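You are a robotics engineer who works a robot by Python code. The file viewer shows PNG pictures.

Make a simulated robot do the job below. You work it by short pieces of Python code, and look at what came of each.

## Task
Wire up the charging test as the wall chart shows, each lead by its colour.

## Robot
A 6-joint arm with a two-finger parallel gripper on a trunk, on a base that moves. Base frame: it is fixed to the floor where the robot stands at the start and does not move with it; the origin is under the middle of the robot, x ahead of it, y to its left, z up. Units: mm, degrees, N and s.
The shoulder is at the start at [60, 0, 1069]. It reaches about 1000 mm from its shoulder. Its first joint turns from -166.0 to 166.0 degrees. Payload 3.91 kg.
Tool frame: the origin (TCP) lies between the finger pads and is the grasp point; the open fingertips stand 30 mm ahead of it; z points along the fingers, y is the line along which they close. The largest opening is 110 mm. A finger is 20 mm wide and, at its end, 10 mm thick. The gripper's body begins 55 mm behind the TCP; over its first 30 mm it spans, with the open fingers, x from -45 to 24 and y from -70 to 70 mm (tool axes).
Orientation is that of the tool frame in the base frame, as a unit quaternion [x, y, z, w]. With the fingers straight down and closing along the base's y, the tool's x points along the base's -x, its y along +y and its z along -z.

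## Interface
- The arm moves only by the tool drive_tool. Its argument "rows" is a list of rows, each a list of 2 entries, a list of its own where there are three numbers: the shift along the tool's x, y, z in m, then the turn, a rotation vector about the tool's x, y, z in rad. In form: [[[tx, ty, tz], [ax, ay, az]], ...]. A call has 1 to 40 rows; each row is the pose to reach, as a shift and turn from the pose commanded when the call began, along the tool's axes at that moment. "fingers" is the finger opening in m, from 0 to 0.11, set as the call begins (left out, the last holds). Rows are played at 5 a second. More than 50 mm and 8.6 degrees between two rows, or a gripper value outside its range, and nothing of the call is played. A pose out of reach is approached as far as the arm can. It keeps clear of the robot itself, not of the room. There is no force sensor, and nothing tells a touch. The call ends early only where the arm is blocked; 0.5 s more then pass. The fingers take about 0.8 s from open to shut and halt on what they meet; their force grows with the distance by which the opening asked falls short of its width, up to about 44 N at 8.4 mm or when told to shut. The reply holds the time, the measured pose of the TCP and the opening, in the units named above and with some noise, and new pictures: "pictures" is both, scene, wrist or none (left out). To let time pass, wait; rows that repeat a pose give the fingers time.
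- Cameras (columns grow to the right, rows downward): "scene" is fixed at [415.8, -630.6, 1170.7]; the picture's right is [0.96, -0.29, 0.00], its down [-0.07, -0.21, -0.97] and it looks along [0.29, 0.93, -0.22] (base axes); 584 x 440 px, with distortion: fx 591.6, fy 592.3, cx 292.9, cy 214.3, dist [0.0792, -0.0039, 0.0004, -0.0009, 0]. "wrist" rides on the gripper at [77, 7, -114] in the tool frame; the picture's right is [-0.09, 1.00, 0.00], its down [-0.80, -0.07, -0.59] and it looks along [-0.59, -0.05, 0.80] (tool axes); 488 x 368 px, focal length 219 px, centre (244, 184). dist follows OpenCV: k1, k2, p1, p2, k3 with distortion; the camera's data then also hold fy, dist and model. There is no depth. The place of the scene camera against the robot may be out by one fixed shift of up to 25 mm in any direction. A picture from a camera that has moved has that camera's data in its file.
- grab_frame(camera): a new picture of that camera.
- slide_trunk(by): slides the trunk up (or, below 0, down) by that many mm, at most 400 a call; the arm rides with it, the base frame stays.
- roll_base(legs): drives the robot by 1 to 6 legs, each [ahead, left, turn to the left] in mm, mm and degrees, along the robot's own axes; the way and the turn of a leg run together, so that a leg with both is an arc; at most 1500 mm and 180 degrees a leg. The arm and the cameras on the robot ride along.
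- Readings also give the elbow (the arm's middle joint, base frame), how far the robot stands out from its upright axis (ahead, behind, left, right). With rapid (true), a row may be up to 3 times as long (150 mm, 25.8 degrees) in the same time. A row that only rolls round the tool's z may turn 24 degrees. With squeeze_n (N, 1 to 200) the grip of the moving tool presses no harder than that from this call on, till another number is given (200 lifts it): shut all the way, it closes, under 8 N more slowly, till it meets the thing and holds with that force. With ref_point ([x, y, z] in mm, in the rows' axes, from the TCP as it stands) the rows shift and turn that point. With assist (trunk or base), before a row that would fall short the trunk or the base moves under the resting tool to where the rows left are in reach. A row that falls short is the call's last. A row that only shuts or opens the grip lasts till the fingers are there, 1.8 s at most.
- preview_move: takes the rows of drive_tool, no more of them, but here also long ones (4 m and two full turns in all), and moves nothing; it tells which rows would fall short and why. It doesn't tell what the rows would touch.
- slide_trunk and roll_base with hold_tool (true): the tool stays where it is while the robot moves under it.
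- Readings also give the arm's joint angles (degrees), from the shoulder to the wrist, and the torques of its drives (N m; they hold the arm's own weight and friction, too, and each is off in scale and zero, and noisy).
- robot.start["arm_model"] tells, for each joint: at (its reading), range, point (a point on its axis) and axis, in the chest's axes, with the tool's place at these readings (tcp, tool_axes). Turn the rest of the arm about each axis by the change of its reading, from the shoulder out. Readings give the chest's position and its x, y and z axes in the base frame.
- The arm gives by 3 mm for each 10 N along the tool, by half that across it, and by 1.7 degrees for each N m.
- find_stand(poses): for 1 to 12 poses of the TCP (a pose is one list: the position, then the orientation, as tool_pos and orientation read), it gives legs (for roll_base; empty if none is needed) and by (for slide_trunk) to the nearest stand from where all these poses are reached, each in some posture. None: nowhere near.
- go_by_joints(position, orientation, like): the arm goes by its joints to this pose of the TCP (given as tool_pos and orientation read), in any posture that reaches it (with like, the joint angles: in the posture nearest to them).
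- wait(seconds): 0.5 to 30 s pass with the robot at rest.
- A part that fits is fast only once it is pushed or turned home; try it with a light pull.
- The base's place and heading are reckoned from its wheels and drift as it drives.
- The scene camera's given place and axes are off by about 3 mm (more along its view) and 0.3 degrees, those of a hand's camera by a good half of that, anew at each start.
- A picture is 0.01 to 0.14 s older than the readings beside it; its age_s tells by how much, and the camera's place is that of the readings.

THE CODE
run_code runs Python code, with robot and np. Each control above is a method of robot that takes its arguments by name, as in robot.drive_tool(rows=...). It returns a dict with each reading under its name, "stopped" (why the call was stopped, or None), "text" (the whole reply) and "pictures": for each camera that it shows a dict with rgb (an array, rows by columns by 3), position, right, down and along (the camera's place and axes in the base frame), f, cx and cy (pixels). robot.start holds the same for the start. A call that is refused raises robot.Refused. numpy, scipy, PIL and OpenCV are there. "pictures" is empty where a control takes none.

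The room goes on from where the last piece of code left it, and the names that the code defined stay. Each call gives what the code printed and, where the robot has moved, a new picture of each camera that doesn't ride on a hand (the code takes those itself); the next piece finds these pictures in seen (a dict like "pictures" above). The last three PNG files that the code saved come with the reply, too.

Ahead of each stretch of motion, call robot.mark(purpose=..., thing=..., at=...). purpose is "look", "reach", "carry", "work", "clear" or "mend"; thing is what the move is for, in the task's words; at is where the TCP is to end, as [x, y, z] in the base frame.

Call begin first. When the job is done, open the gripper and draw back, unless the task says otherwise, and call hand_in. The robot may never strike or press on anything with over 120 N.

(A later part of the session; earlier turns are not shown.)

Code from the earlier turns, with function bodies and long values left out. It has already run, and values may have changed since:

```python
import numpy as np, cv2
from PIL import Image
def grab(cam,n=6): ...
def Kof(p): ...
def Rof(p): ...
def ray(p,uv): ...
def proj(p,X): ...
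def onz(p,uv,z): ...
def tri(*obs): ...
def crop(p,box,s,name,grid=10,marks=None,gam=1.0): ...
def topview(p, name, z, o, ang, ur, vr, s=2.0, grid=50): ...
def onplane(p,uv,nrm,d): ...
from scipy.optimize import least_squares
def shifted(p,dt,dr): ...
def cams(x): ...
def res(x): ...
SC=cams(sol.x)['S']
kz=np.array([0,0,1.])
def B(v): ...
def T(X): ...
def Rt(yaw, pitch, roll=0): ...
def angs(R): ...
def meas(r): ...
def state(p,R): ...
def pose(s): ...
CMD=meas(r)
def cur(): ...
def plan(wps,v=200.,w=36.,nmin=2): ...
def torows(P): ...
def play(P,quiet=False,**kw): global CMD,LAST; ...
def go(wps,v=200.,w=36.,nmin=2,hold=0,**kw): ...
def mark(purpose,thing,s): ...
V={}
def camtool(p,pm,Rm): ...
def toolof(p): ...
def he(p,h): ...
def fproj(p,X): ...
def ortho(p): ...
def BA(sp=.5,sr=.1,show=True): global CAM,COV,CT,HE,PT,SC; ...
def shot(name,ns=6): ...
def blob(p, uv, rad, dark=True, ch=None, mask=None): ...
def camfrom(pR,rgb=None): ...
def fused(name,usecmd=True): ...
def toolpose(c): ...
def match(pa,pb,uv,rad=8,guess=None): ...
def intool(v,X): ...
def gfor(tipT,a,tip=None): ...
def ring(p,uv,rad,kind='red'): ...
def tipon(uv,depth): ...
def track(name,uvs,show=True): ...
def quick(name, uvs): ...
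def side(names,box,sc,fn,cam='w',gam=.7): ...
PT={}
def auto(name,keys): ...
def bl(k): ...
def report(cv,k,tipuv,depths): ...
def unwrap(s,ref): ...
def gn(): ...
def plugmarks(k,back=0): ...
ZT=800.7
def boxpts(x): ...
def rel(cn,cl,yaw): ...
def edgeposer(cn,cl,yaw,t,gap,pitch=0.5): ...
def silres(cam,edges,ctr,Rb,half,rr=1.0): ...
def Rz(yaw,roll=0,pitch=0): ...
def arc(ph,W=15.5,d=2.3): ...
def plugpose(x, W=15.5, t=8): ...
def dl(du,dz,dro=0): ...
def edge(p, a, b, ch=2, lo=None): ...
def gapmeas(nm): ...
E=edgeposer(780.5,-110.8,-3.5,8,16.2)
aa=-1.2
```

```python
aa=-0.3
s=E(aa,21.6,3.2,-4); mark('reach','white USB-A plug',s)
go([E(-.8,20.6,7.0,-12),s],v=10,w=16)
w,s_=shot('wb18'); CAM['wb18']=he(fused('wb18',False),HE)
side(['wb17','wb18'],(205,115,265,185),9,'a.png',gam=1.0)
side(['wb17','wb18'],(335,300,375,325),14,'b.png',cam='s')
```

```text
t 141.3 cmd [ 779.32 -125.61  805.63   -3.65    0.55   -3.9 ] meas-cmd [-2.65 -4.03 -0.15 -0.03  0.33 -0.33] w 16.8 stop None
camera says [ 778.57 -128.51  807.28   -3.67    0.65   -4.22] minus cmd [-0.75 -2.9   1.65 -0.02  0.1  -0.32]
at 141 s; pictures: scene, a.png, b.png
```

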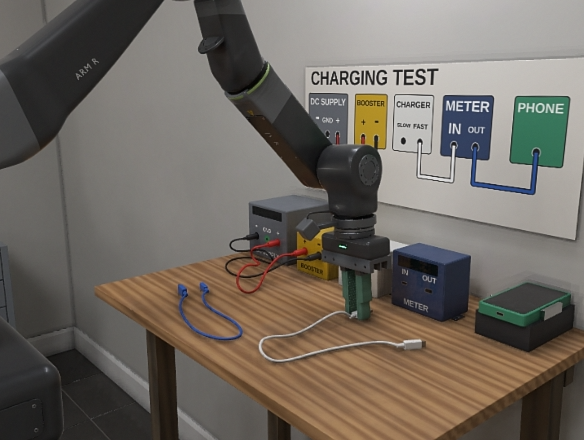

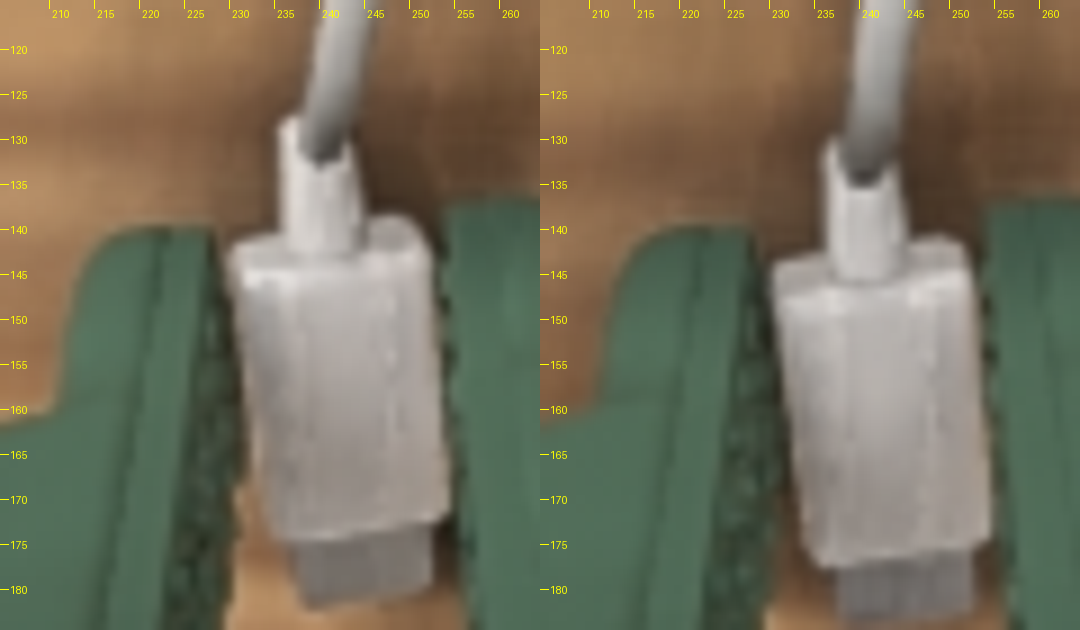

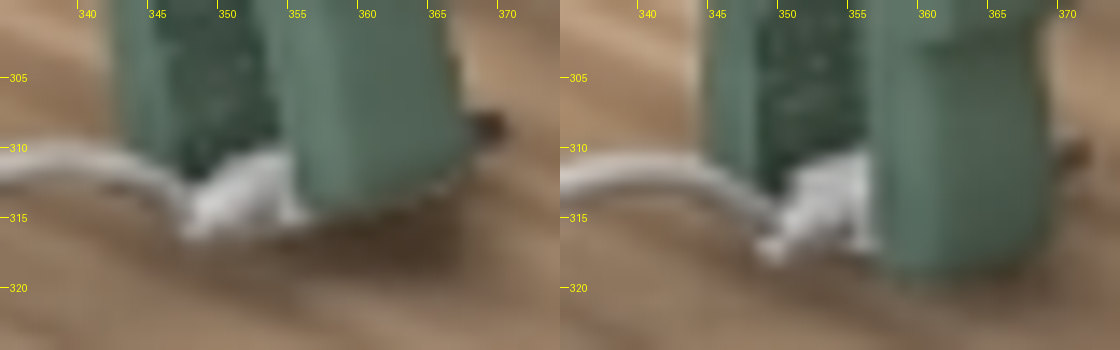

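```python
play([CMD],fingers=0)
w,s_=shot('wb19'); CAM['wb19']=he(fused('wb19',False),HE); print(gapmeas('wb19'))
side(['wb18','wb19'],(215,120,270,195),10,'a.png',gam=1.0)
side(['wb18','wb19'],(335,300,375,325),14,'b.png',cam='s')
```

```text
t 142.5 cmd [ 779.32 -125.61  805.63   -3.65    0.55   -3.9 ] meas-cmd [-2.46 -4.09  0.25 -0.13  0.09 -0.4 ] w 14.8 stop None
camera says [ 777.39 -129.91  807.99   -3.68    0.52   -4.19] minus cmd [-1.93 -4.3   2.36 -0.03 -0.03 -0.29]
[array([-17.43,  -7.07,   7.74,  18.13]), array([-17.48,  -7.03,   8.07,  18.22]), array([-17.42,  -6.6 ,   7.68,  18.11])]
at 142 s; pictures: scene, a.png, b.png
```

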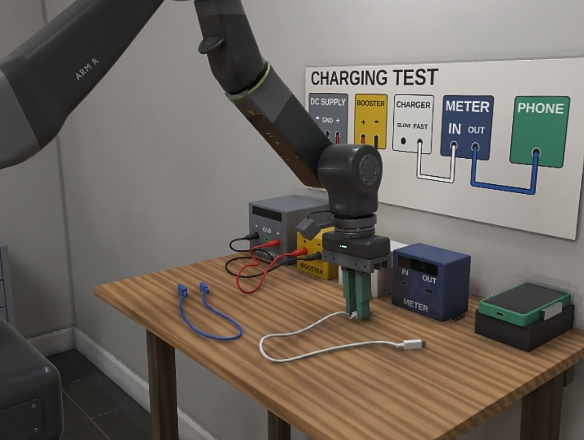

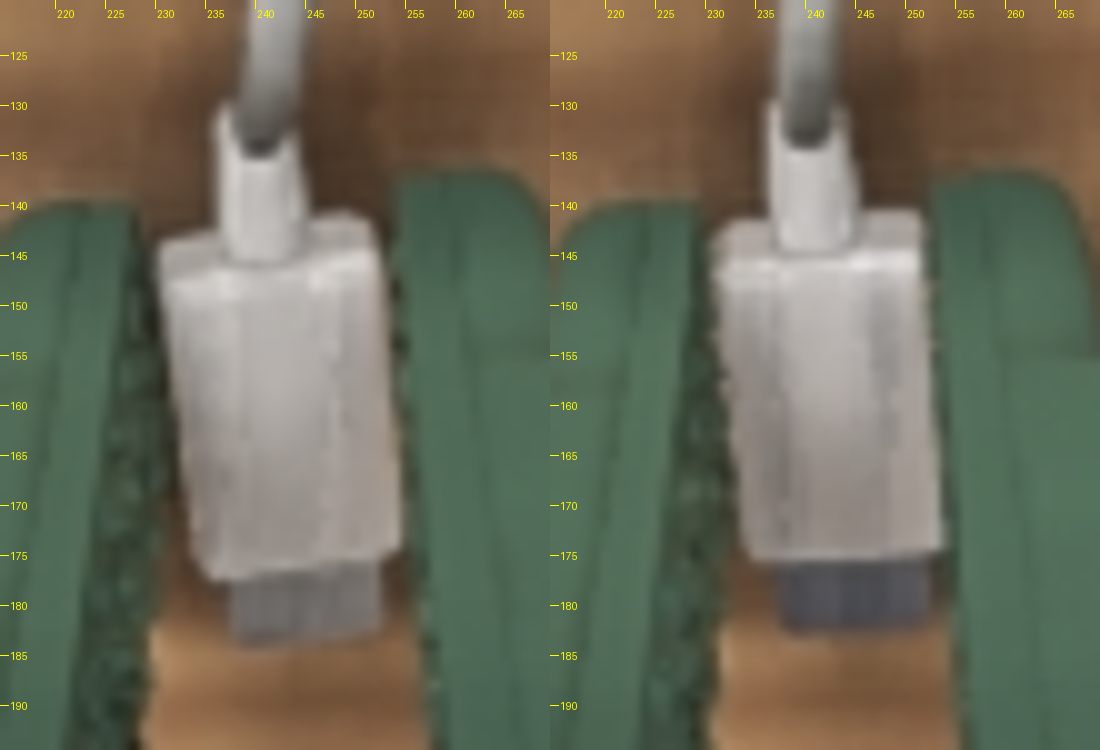

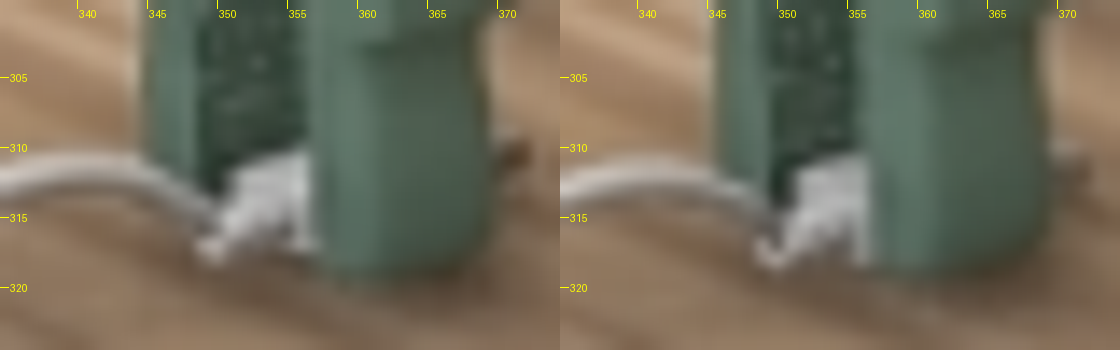

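```python
p=V['wb19']['w']; ez=np.array([0,0,1.])
e1=[edge(p,(c,172),(c,178.5),ch=0) for c in(239,243,247,251)]; e2=[edge(p,(c,179.5),(c,186),ch=0) for c in(240,243,246,250)]
e3=[edge(p,(234.5,180),(241,180),ch=0),edge(p,(249.5,179),(255,179),ch=0)]
print(np.round(e1,2),np.round(e2,2),np.round(e3,2))
for zt in(23.5,24.5,25.5):
    r=onplane(CT,(241.2,145.4),ez,zt); f=onplane(CT,(243.6,175.1),ez,zt); t=onplane(CT,(245,182.7),ez,zt+1.9)
    print(zt,r,f,t,'len',r[0]-f[0],f[0]-t[0],'shell w',onplane(CT,e3[1],ez,zt+1.8)-onplane(CT,e3[0],ez,zt+1.8))
for k in('wb17','wb18','wb19'): print(state(*toolpose(CAM[k]))-state(*V[k]['cmd']))
print(T(PT['fast']),T(PT['slow']))
```

```text
[[239.   175.87]
 [243.   175.65]
 [247.   175.61]
 [251.   174.97]] [[240.   183.1 ]
 [243.   183.23]
 [246.   182.81]
 [250.   182.69]] [[237.26 180.  ]
 [252.99 179.  ]]
23.5 [ 7.7   0.17 23.5 ] [-17.25  -0.36  23.5 ] [-25.87  -0.    25.4 ] len 24.954566551477384 8.623080825726277 shell w [-0.13 12.36  0.  ]
24.5 [ 7.21  0.11 24.5 ] [-17.93  -0.42  24.5 ] [-26.6   -0.06  26.4 ] len 25.135028215438922 8.675440167944203 shell w [-0.13 12.44  0.  ]
25.5 [ 6.71  0.06 25.5 ] [-18.6   -0.48  25.5 ] [-27.33  -0.11  27.4 ] len 25.315489879400445 8.727799510162143 shell w [-0.13 12.53  0.  ]
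[-1.81 -2.72 -0.02  0.01 -0.15 -0.16]
[-1.7  -3.47  0.75 -0.03  0.22 -0.32]
[-2.19 -4.2   1.31 -0.08  0.03 -0.35]
[862.48 -68.   844.78] [862.73 -23.94 844.79]
at 142 s; pictures: none, as the robot has not moved
```

```python
TIP=np.array([-27.5,-0.1,28.6]); off=np.array([-1.5,-2.8,0.6,-0.05,0,-0.2])
s=gfor(T(PT['fast'])+[-6.5,0,0],[0,0.6,0])-off; print(s)
mark('carry','white USB-A plug',s)
go([cur()+[3,4,16,0.5,0,2],s+[-14,-5,-1,-.3,0,0],s],v=90,hold=1)
w,s_=shot('wb20',12); CAM['wb20']=he(fused('wb20',False),HE)
crop(w,(205,125,285,215),10,'a.png',grid=5,gam=.9,marks=proj(CAM['wb20'],PT['fast']))
crop(s_,(340,250,390,290),18,'b.png',grid=5,gam=.9,marks=proj(SC,PT['fast']))
print(state(*toolpose(CAM['wb20']))-cur())
```

```text
[829.97 -65.1  845.5    0.05   0.6    0.2 ]
t 144.4 cmd [829.97 -65.1  845.5    0.05   0.6    0.2 ] meas-cmd [-1.53 -3.03  0.9  -0.1  -0.02 -0.21] w 14.8 stop None
camera says [828.46 -68.38 845.55  -0.03   0.62  -0.05] minus cmd [-1.5  -3.28  0.05 -0.08  0.02 -0.25]
[-1.52 -3.16  0.48 -0.09  0.   -0.23]
at 144 s; pictures: scene, a.png, b.png
```

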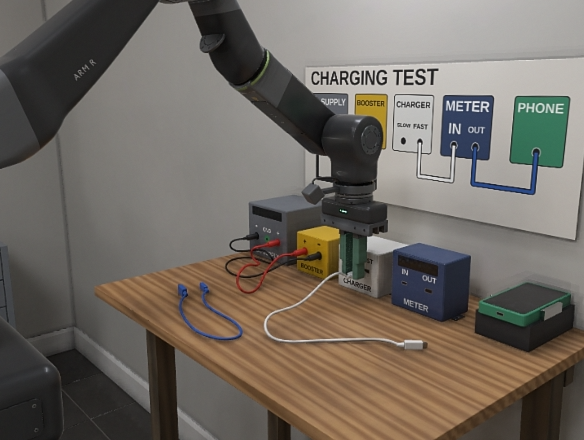

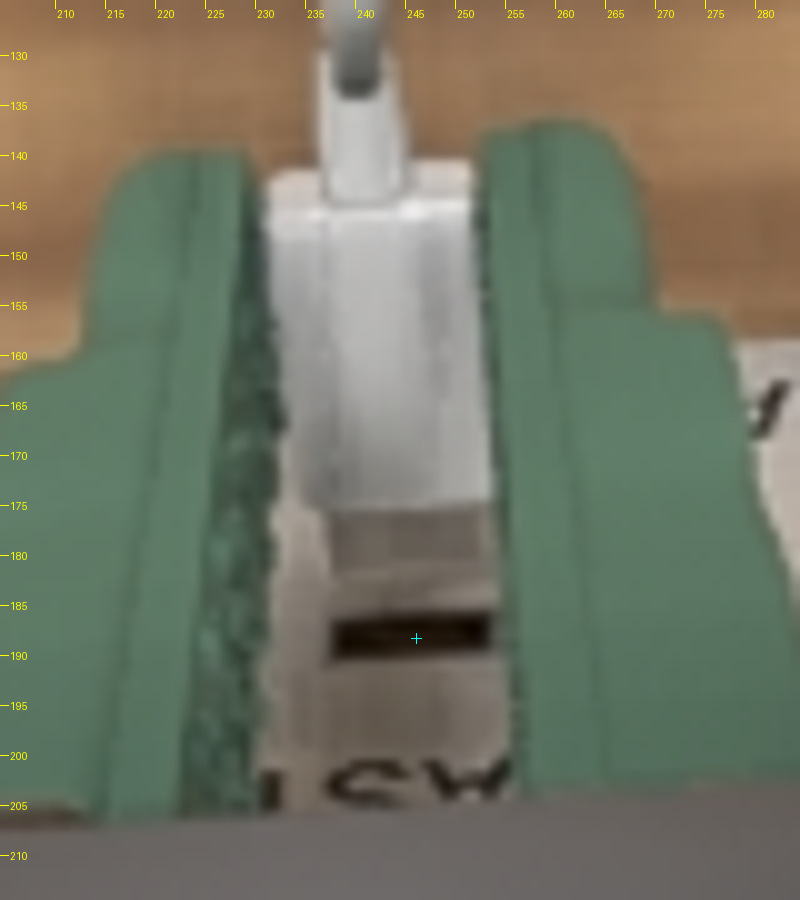

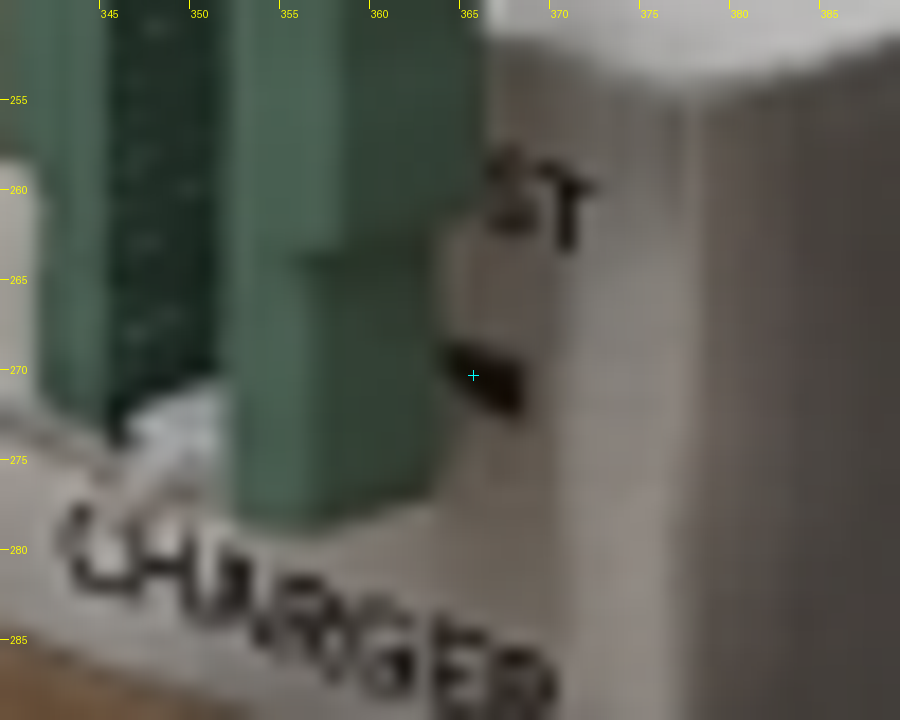

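```python
uv=auto('wb20',['fast']); print(uv); st=quick('wb20',{'fast':(245.6,187.9)})
p_,R=toolpose(CAM['wb20']); d=T(PT['fast']-(p_+R@TIP)); print(d)
s0=cur()+np.r_[0,d[1:],0,0,0]
mark('work','white USB-A plug',s0+[d[0]+12,0,0,0,0,0])
go([s0+[2,0,0,0,0,0],s0+[d[0]+4.5,0,0,0,0,0]],v=14,hold=1)
w,s_=shot('wb21',12); CAM['wb21']=he(fused('wb21',False),HE)
side(['wb20','wb21'],(220,160,270,205),11,'a.png',gam=.9)
side(['wb20','wb21'],(345,255,385,285),14,'b.png',cam='s',gam=.8)
print(state(*toolpose(CAM['wb21']))-cur())
```

```text
{'fast': (np.float64(245.55164654445278), np.float64(187.9880030193925))}
wb20 [828.75 -67.89 846.17  -0.02   0.62  -0.01] minus cmd [-1.22 -2.79  0.67 -0.07  0.02 -0.21]
[ 6.22  0.01 -0.09]
t 145.8 cmd [840.69 -65.09 845.41   0.05   0.6    0.2 ] meas-cmd [-2.5  -3.52 -0.51 -0.1  -0.29 -0.38] w 14.8 stop None
camera says [838.38 -68.65 846.26  -0.06   0.33  -0.08] minus cmd [-2.3  -3.56  0.85 -0.11 -0.27 -0.28]
[-2.4  -3.54  0.17 -0.1  -0.28 -0.33]
at 146 s; pictures: scene, a.png, b.png
```

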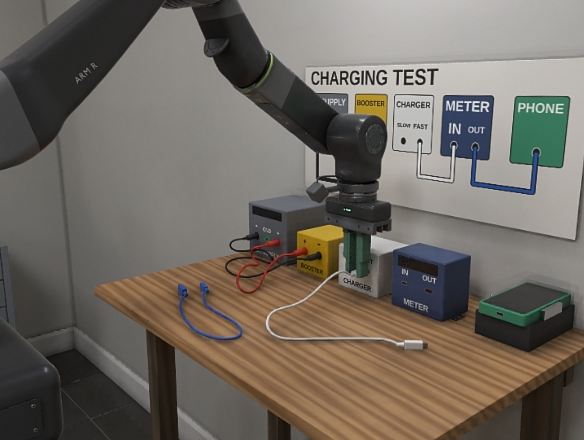

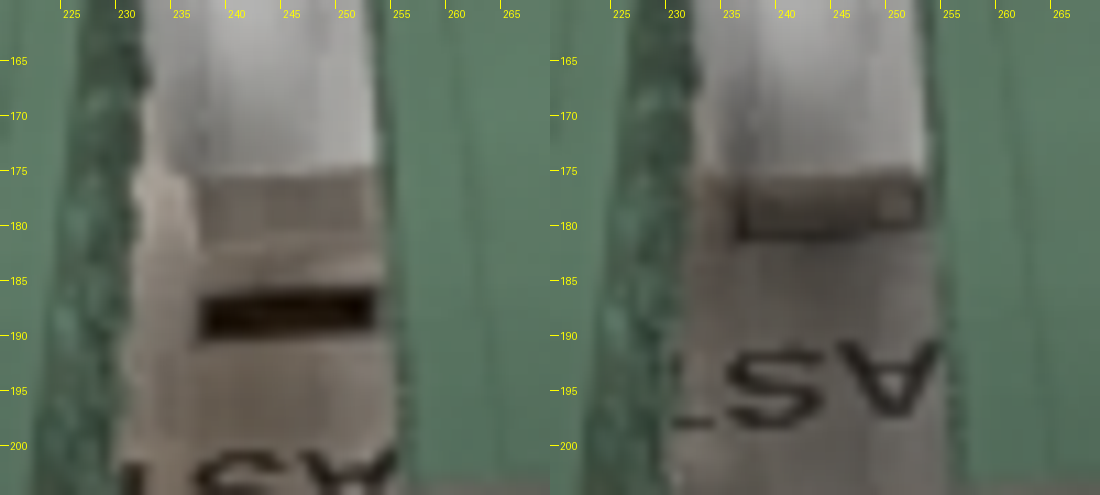

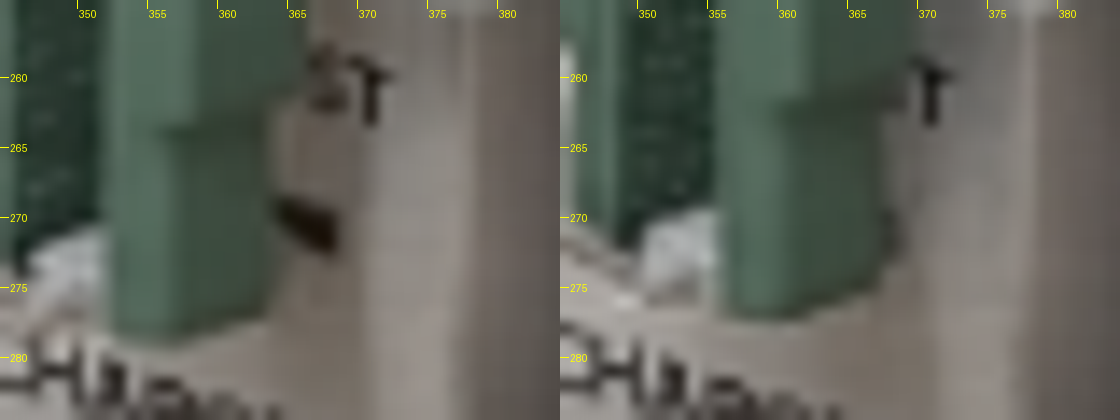

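```python
go([cur()+[10,0,0,0,0,0]],v=12,hold=1)
w,s_=shot('wb22',12); CAM['wb22']=he(fused('wb22',False),HE)
side(['wb21','wb22'],(220,135,270,205),10,'a.png',gam=.8)
side(['wb21','wb22'],(345,255,385,285),14,'b.png',cam='s',gam=.8)
st=state(*toolpose(CAM['wb22'])); print(st,st-cur(),'body front',st[0]+17.9)
```

```text
t 147.1 cmd [850.69 -65.09 845.41   0.05   0.6    0.2 ] meas-cmd [-7.1  -3.28  0.09 -0.21 -0.87 -0.38] w 14.8 stop None
camera says [844.69 -66.48 847.98  -0.06  -0.24  -0.08] minus cmd [-5.99 -1.39  2.57 -0.11 -0.84 -0.28]
[844.14 -67.42 846.74  -0.11  -0.26  -0.13] [-6.55 -2.33  1.33 -0.16 -0.86 -0.33] body front 862.0361114944326
at 147 s; pictures: scene, a.png, b.png
```

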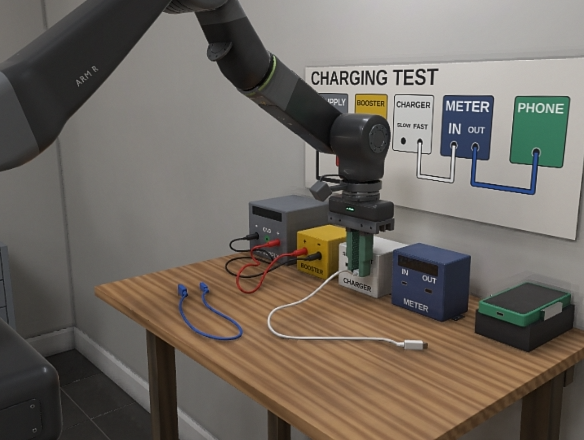

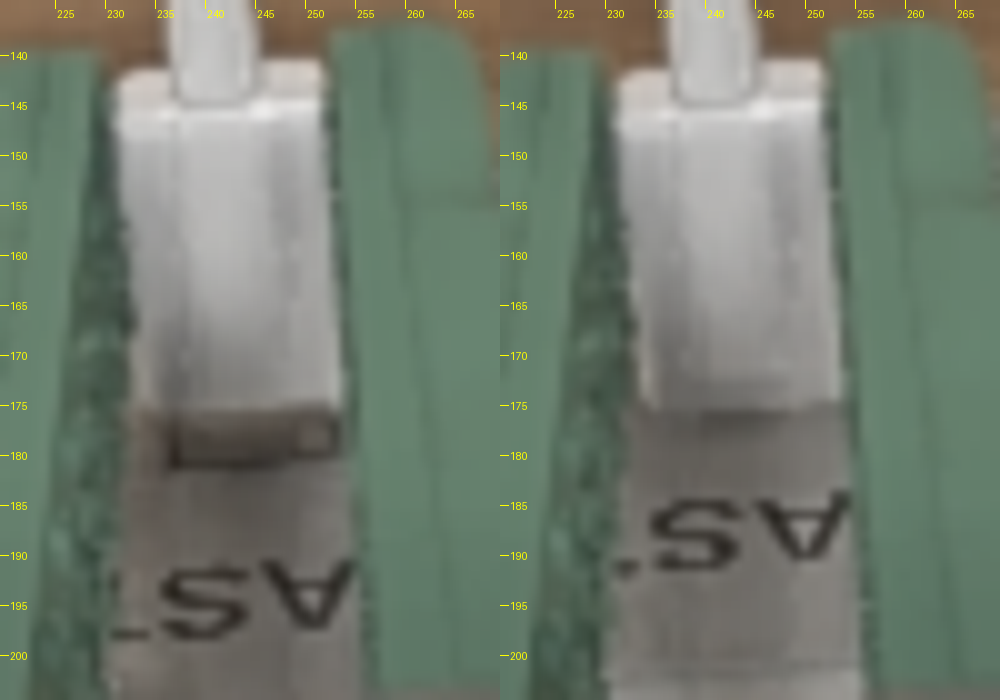

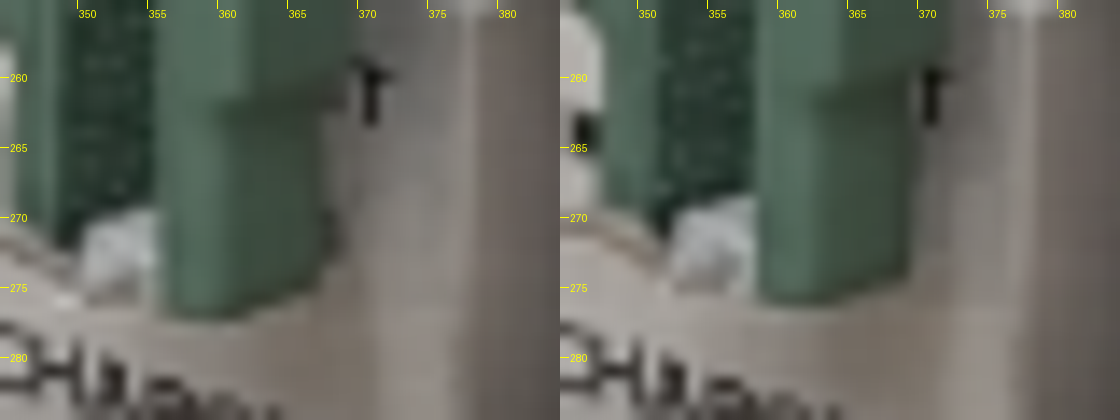

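```python
go([cur()+[-5.9,0,0,0,0,0]],v=14,hold=1)
w,s_=shot('wb23',12); CAM['wb23']=he(fused('wb23',False),HE)
side(['wb22','wb23'],(220,135,270,205),10,'a.png',gam=.8)
st=state(*toolpose(CAM['wb23'])); print(st,st-cur(),'body front',st[0]+17.9)
crop(s_,(385,325,435,365),16,'b.png',grid=5,gam=.9)
Image.fromarray(np.clip(w['rgb'],0,255).astype(np.uint8)).resize((976,736),Image.BICUBIC).save('c.png')
```

```text
t 148.0 cmd [844.79 -65.09 845.41   0.05   0.6    0.2 ] meas-cmd [-1.27 -3.33 -0.21 -0.1  -0.06 -0.43] w 14.8 stop None
camera says [845.09 -67.5  846.35  -0.05   0.47  -0.16] minus cmd [ 0.3  -2.41  0.94 -0.1  -0.13 -0.36]
[844.3  -67.96 845.78  -0.05   0.5   -0.19] [-0.48 -2.87  0.37 -0.1  -0.1  -0.39] body front 862.2026443050352
at 148 s; pictures: scene, a.png, b.png, c.png
```

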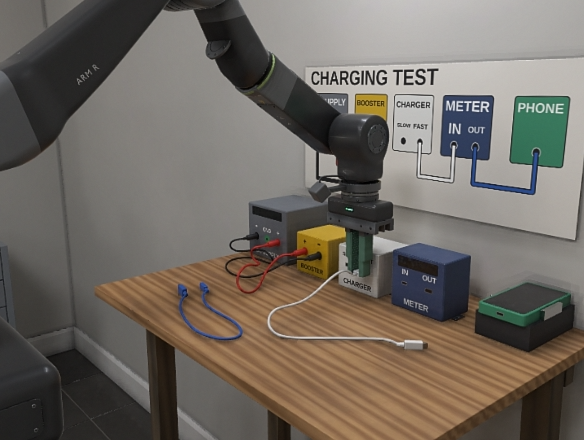

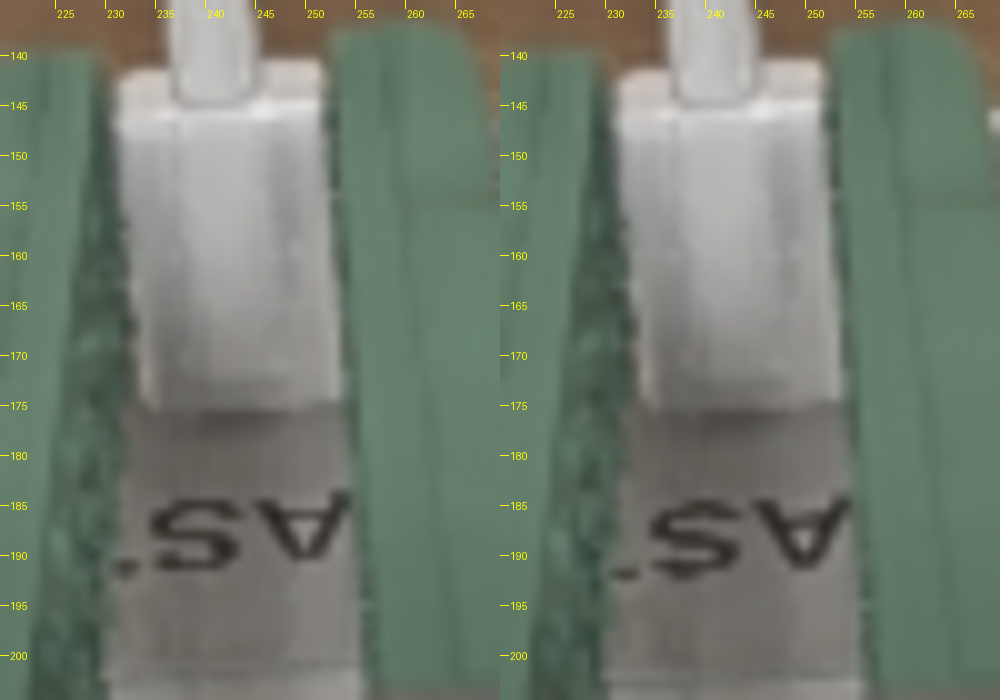

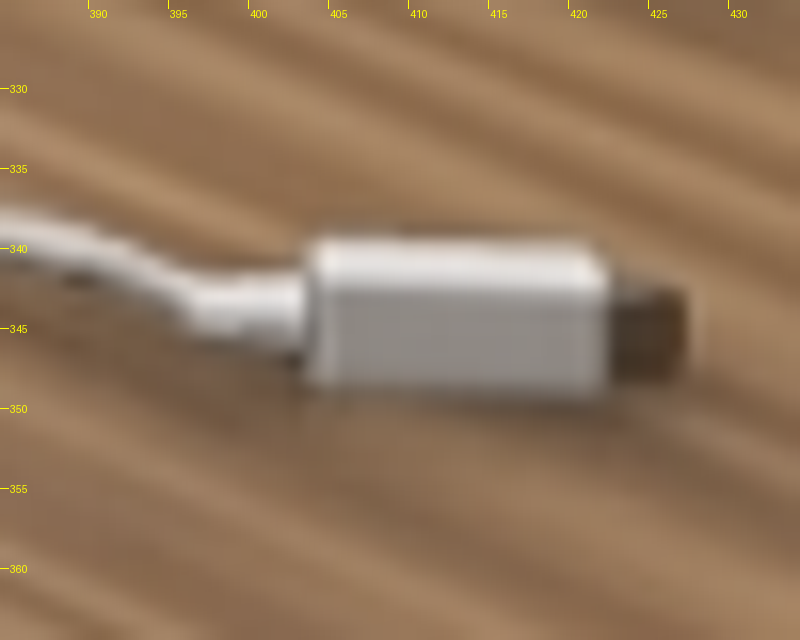

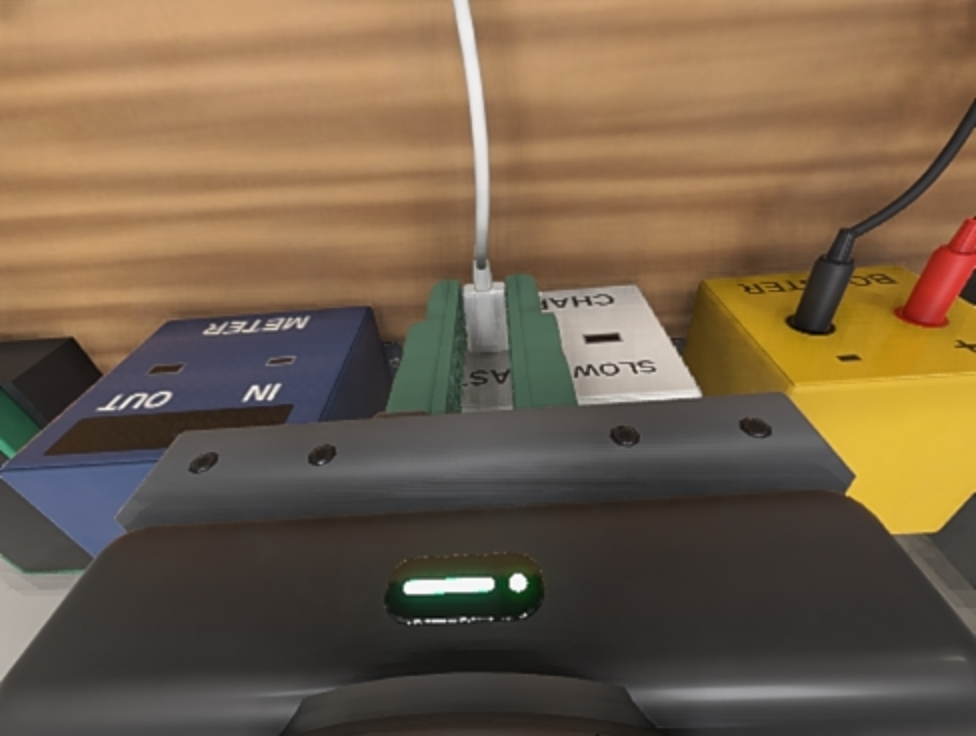

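```python
a=T(onz(SC,(404.6,342.6),ZT+11.5)); b=T(onz(SC,(422.4,342.6),ZT+11.5)); a2=T(onz(SC,(404.6,348.7),ZT+.3)); b2=T(onz(SC,(422.2,349),ZT+.3))
print(a,b,a2,b2,np.linalg.norm(a-b),np.degrees(np.arctan2(*(b-a)[[1,0]])))
crop(V['wb0']['w'],(55,110,105,180),12,'a.png',grid=5,gam=.9)
x=[758.5,-258,-22,24,6.5,12]
print(proj(SC,np.array(list(boxpts(x).values()))))
```

```text
[ 739.88 -252.9   812.2 ] [ 758.63 -268.95  812.2 ] [ 743.6  -250.36  801.  ] [ 761.52 -266.92  801.  ] 24.685361896143696 -40.56717225719084
[[421.96 345.51]
 [422.27 337.6 ]
 [424.4  347.44]
 [424.72 339.48]
 [406.93 347.9 ]
 [407.2  339.94]
 [409.27 349.86]
 [409.55 341.85]]
at 148 s; pictures: a.png
```

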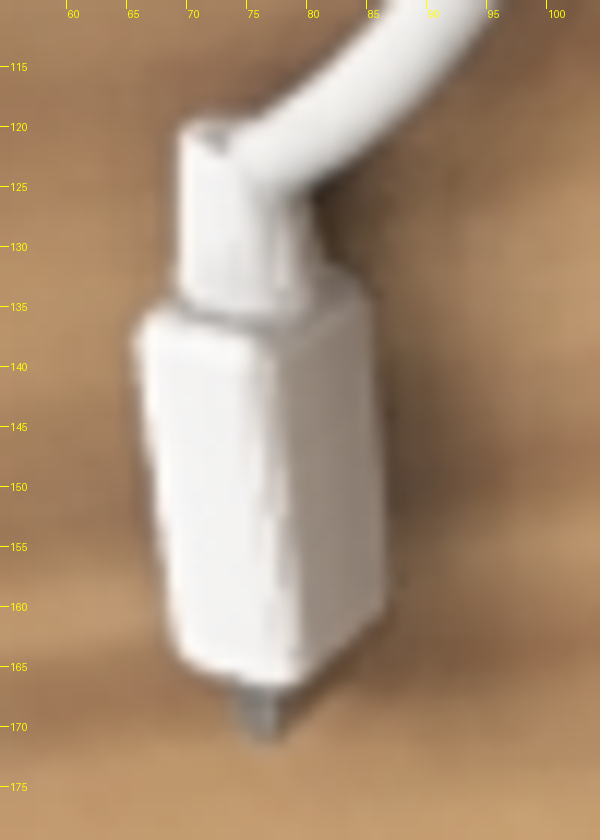

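```python
off=np.array([-1.2,-2.7,0.5,-0.05,-0.05,-0.2])
c0=cur(); s1=c0+[-3,0,24,0,0,0]
mark('clear','white USB-A plug',s1)
play([CMD],fingers=25,quiet=True)
E=edgeposer(752.5,-257.5,-40,6.5,13.6); aa=-2
h=E(aa,-25,26,-16); print(h)
go([c0+[-1,0,10,0,0,0],s1,c0+[-22,-40,30,-6,0,-2]],v=150,quiet=True)
mark('reach','white USB-C plug',h)
go([(cur()+h)/2+[0,0,8,0,0,0],h],v=160,w=40,fingers=13.6)
w,s_=shot('wc0',12); CAM['wc0']=he(fused('wc0',False),HE); print(gapmeas('wc0'))
crop(w,(175,95,275,185),10,'a.png',grid=5,gam=.9)
crop(s_,(385,315,445,365),14,'b.png',grid=5,gam=.9)
print(state(*toolpose(CAM['wc0']))-cur())
```

```text
[ 770.86 -231.2   827.21  -39.95    0.55  -15.8 ]
t 152.2 cmd [ 770.86 -231.2   827.21  -39.95    0.55  -15.8 ] meas-cmd [-1.08 -2.81  1.05  0.01  0.12 -0.25] w 13.7 stop None
camera says [ 769.64 -233.62  829.79  -40.03    0.68  -16.02] minus cmd [-1.22 -2.42  2.58 -0.08  0.13 -0.22]
[array([-17.42,  -6.98,   7.49,  17.11]), array([-17.21,  -6.78,   7.8 ,  17.14]), array([-17.13,  -6.66,   7.42,  17.02])]
[-1.15 -2.61  1.81 -0.03  0.12 -0.24]
at 152 s; pictures: scene, a.png, b.png
```

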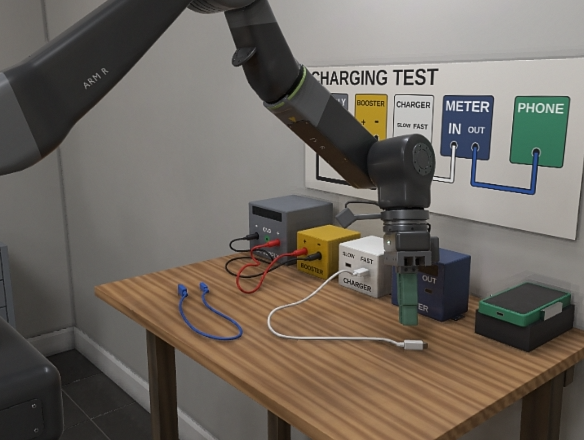

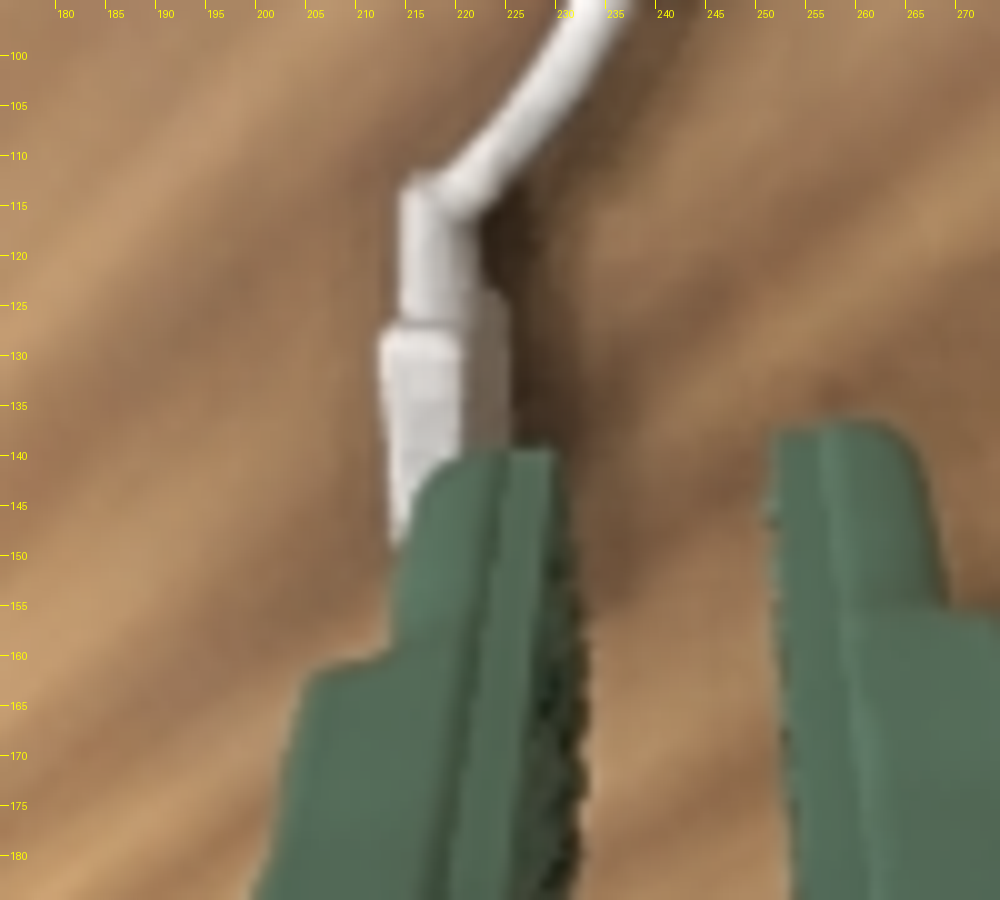

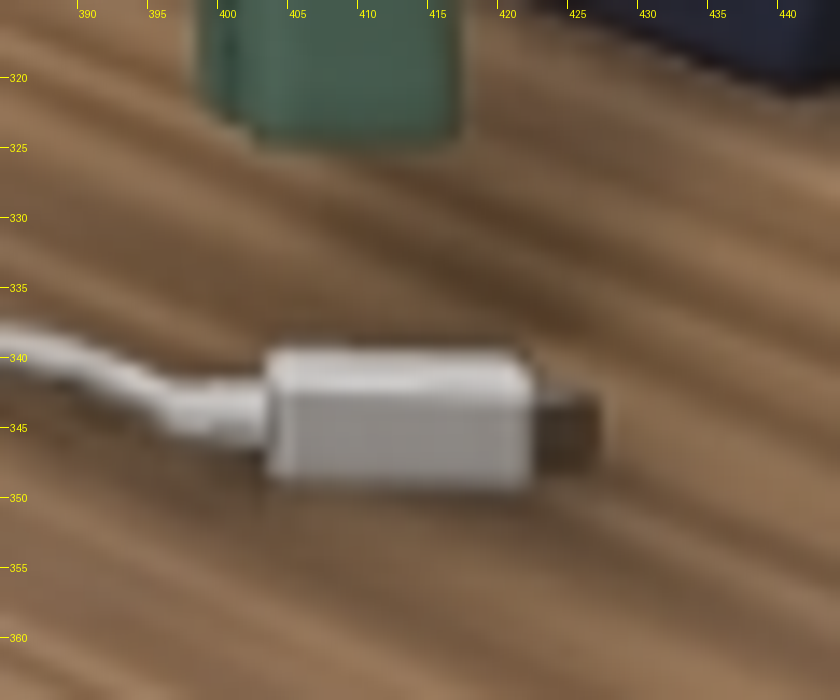

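```python
p=V['wc0']['w']; q=V['wc0']['s']; p0=V['wb0']['w']; q0=V['wb0']['s']
def line(p,segs,ch=2): 
    P=np.array([edge(p,a,b,ch) for a,b in segs]); c=P.mean(0); d=np.linalg.svd(P-c)[2][0]; L=np.abs((P-c)@d).max(); return (c-d*L,c+d*L)
wl=line(p,[((209.5+.07*(r-130),r),(215+.07*(r-130),r)) for r in range(131,143,2)])
wr=line(p,[((223,r),(228,r)) for r in range(127,139,2)])
st_=line(q,[((c,336.5),(c,341)) for c in range(406,420,2)]); sb=line(q,[((c,346),(c,352)) for c in range(406,421,2)])
w0l=line(p0,[((62+.125*(r-138),r),(69+.125*(r-138),r)) for r in range(140,162,3)]); w0r=line(p0,[((82.5+.06*(r-135),r),(89+.06*(r-135),r)) for r in range(137,158,3)])
print(np.round([wl,wr,st_,sb,w0l,w0r],2).tolist())
def res(x):
    W,t=x[6],x[7]; c1=B([x[0],x[1],ZT+W/2+x[8]]); R1=Rz(x[2]); c0=B([x[3],x[4],ZT+W/2+x[8]]); R0=Rz(x[5]); h=(12,t/2,W/2)
    r=silres(CAM['wc0'],[wl,wr],c1,R1,h,1.2)+silres(SC,[st_,sb],c1+kz*x[9],R1,h,1.2)+silres(CAM['wb0'],[w0l,w0r],c0,R0,h,1.2)
    # directions
    for cam,e,R_ in((CAM['wc0'],wl,R1),(CAM['wc0'],wr,R1),(SC,st_,R1),(SC,sb,R1),(CAM['wb0'],w0l,R0),(CAM['wb0'],w0r,R0)):
        m=np.cross(ray(cam,e[0])[1],ray(cam,e[1])[1]); m/=np.linalg.norm(m); r.append(5*m@R_[:,0])
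    X=onz(CAM['wc0'],(216.5,127.7),ZT+W-.4); r.append((X-c1)@R1[:,0]+11.7)
    X=onz(CAM['wb0'],(71.5,137.2),ZT+W-.4); r.append((X-c0)@R0[:,0]+11.7)
    return np.r_[r,x[8]*.5,x[9]*.1]
def silres(cam,edges,ctr,Rb,half,rr=1.0):
    out=[]
    for a,b in edges:
        o,v1=ray(cam,a); _,v2=ray(cam,b); m=np.cross(v1,v2); m/=np.linalg.norm(m); d=(ctr-o)@m
        if d<0: m=-m; d=-d
        out.append(d-(np.abs(Rb.T@m)[1:]@(np.array(half[1:])-rr)+rr))
    return out
r=least_squares(res,[752.5,-257.5,-40,757,-257,-20,12,6.5,0,0]); print(r.x,np.round(r.fun,2))
```

```text
[[[213.39, 141.0], [212.38, 131.0]], [[225.31, 127.0], [225.67, 137.0]], [[406.0, 339.48], [418.0, 339.85]], [[406.0, 348.49], [420.0, 349.05]], [[66.04, 140.0], [68.7, 161.0]], [[85.27, 137.0], [86.66, 155.0]]]
[ 753.26 -254.57  -45.56  753.87 -253.09  -30.76   10.97    7.64    0.01
    0.17] [-0.01 -0.01 -0.   -0.    0.01  0.01 -0.05 -0.06  0.03 -0.01 -0.01  0.01
  0.    0.    0.    0.02]
at 152 s; pictures: none, as the robot has not moved
```

```python
off=np.array([-1.15,-2.6,1.2,-0.03,0.1,-0.24])
E=edgeposer(753.3,-254.6,-45.5,7.6,12.8); aa=-1.5; R_=-18
h=E(aa,-12.6,14.0,R_); mark('reach','white USB-C plug',h)
go([E(aa,-16,19,R_),h],v=25,hold=1,fingers=12.7)
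w,s_=shot('wc1',12); CAM['wc1']=he(fused('wc1',False),HE); print(gapmeas('wc1'))
bp=np.array(list(boxpts([753.3,-254.6,-45.5,24,7.6,11]).values()))
crop(w,(195,105,275,185),10,'a.png',grid=5,gam=.9,marks=proj(CAM['wc1'],bp))
crop(s_,(385,315,445,365),14,'b.png',grid=5,gam=.9)
print(state(*toolpose(CAM['wc1']))-cur())
```

```text
t 153.5 cmd [ 764.66 -239.83  814.38  -45.47    0.4   -17.76] meas-cmd [-0.16 -2.3  -0.16  0.09  0.11 -0.19] w 12.6 stop None
camera says [ 764.33 -243.61  815.79  -45.41    0.52  -17.82] minus cmd [-0.33 -3.78  1.41  0.06  0.12 -0.06]
[array([-16.35,  -6.51,   6.51,  16.77]), array([-16.43,   6.74,  16.72]), array([-16.45,  -6.01,   6.46,  16.57])]
[-0.24 -3.04  0.62  0.08  0.12 -0.13]
at 154 s; pictures: scene, a.png, b.png
```

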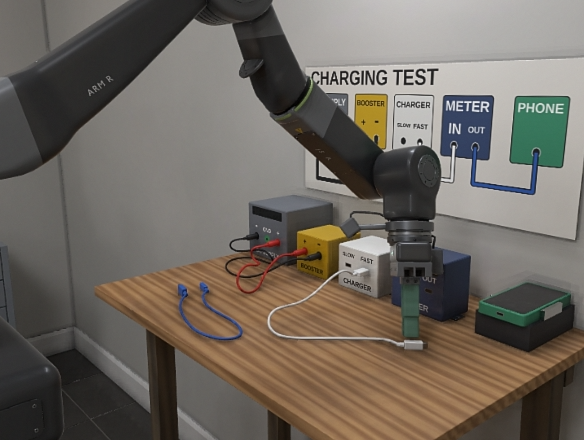

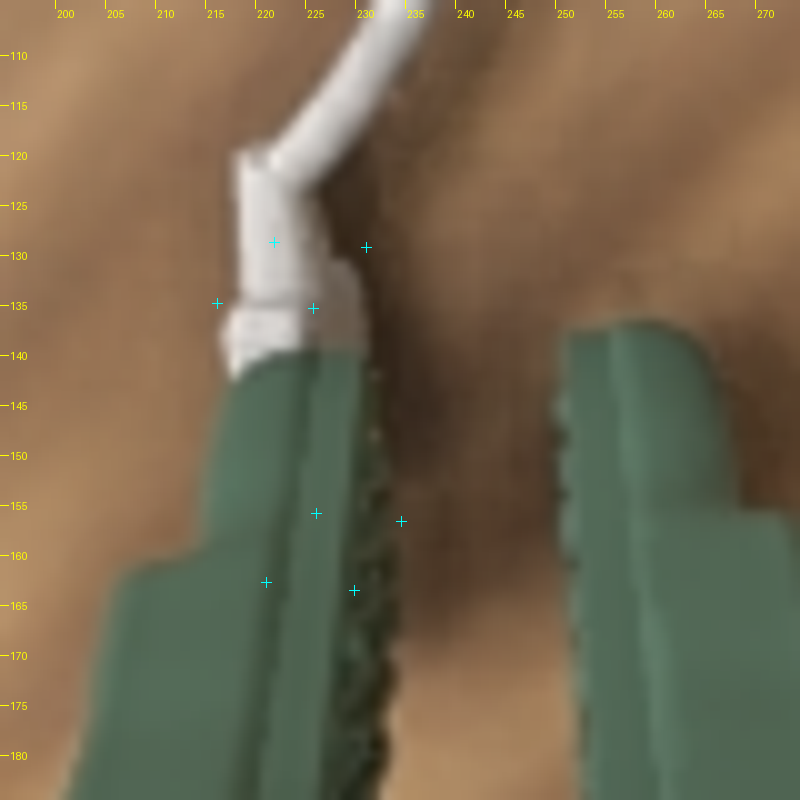

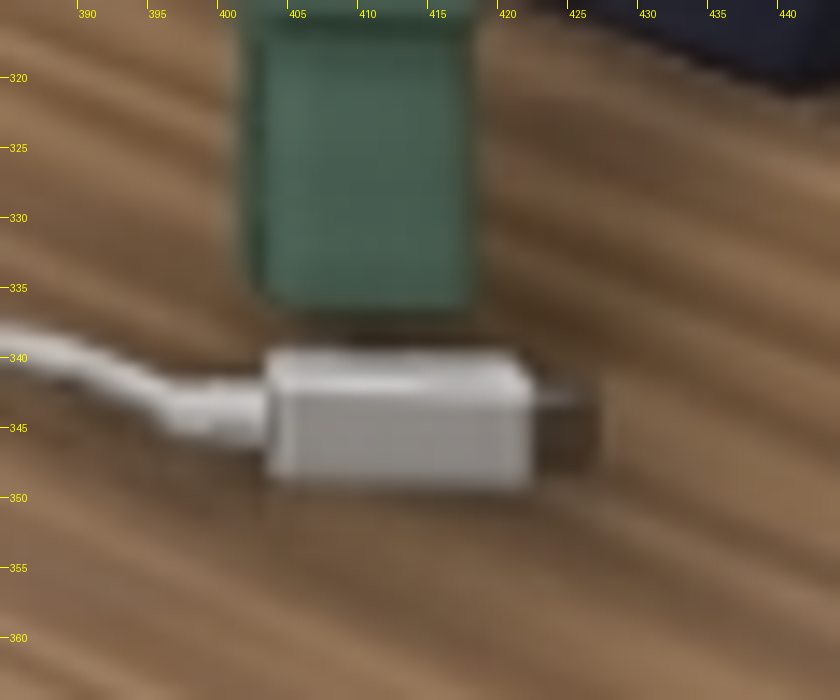

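```python
off=np.array([-0.5,-2.9,0.8,0.05,0.1,-0.15])
E=edgeposer(753.7,-255.0,-45.5,7.6,12.6)
mark('work','white USB-C plug',E(aa,6.3,8.2,R_))
go([E(aa,u,z,R_) for u,z in[(-12.2,9.6),(-8.3,10.9),(-4.3,11.5),(-0.5,11.1),(2.5,10.0),(5,8.8),(6.3,8.2)]],v=13)
w,s_=shot('wc2',12); CAM['wc2']=he(fused('wc2',False),HE)
crop(w,(195,105,275,185),10,'a.png',grid=5,gam=.9)
crop(s_,(385,315,445,365),14,'b.png',grid=5,gam=.9)
print(state(*toolpose(CAM['wc2']))-cur())
```

```text
t 156.0 cmd [ 750.86 -253.24  809.01  -45.55    0.4   -17.85] meas-cmd [-0.44 -3.02  1.24  0.17  0.16 -0.32] w 13.0 stop None
camera says [ 750.48 -255.56  811.9   -45.38    0.42  -18.01] minus cmd [-0.38 -2.32  2.9   0.17  0.02 -0.16]
[-0.41 -2.67  2.07  0.17  0.09 -0.24]
at 156 s; pictures: scene, a.png, b.png
```

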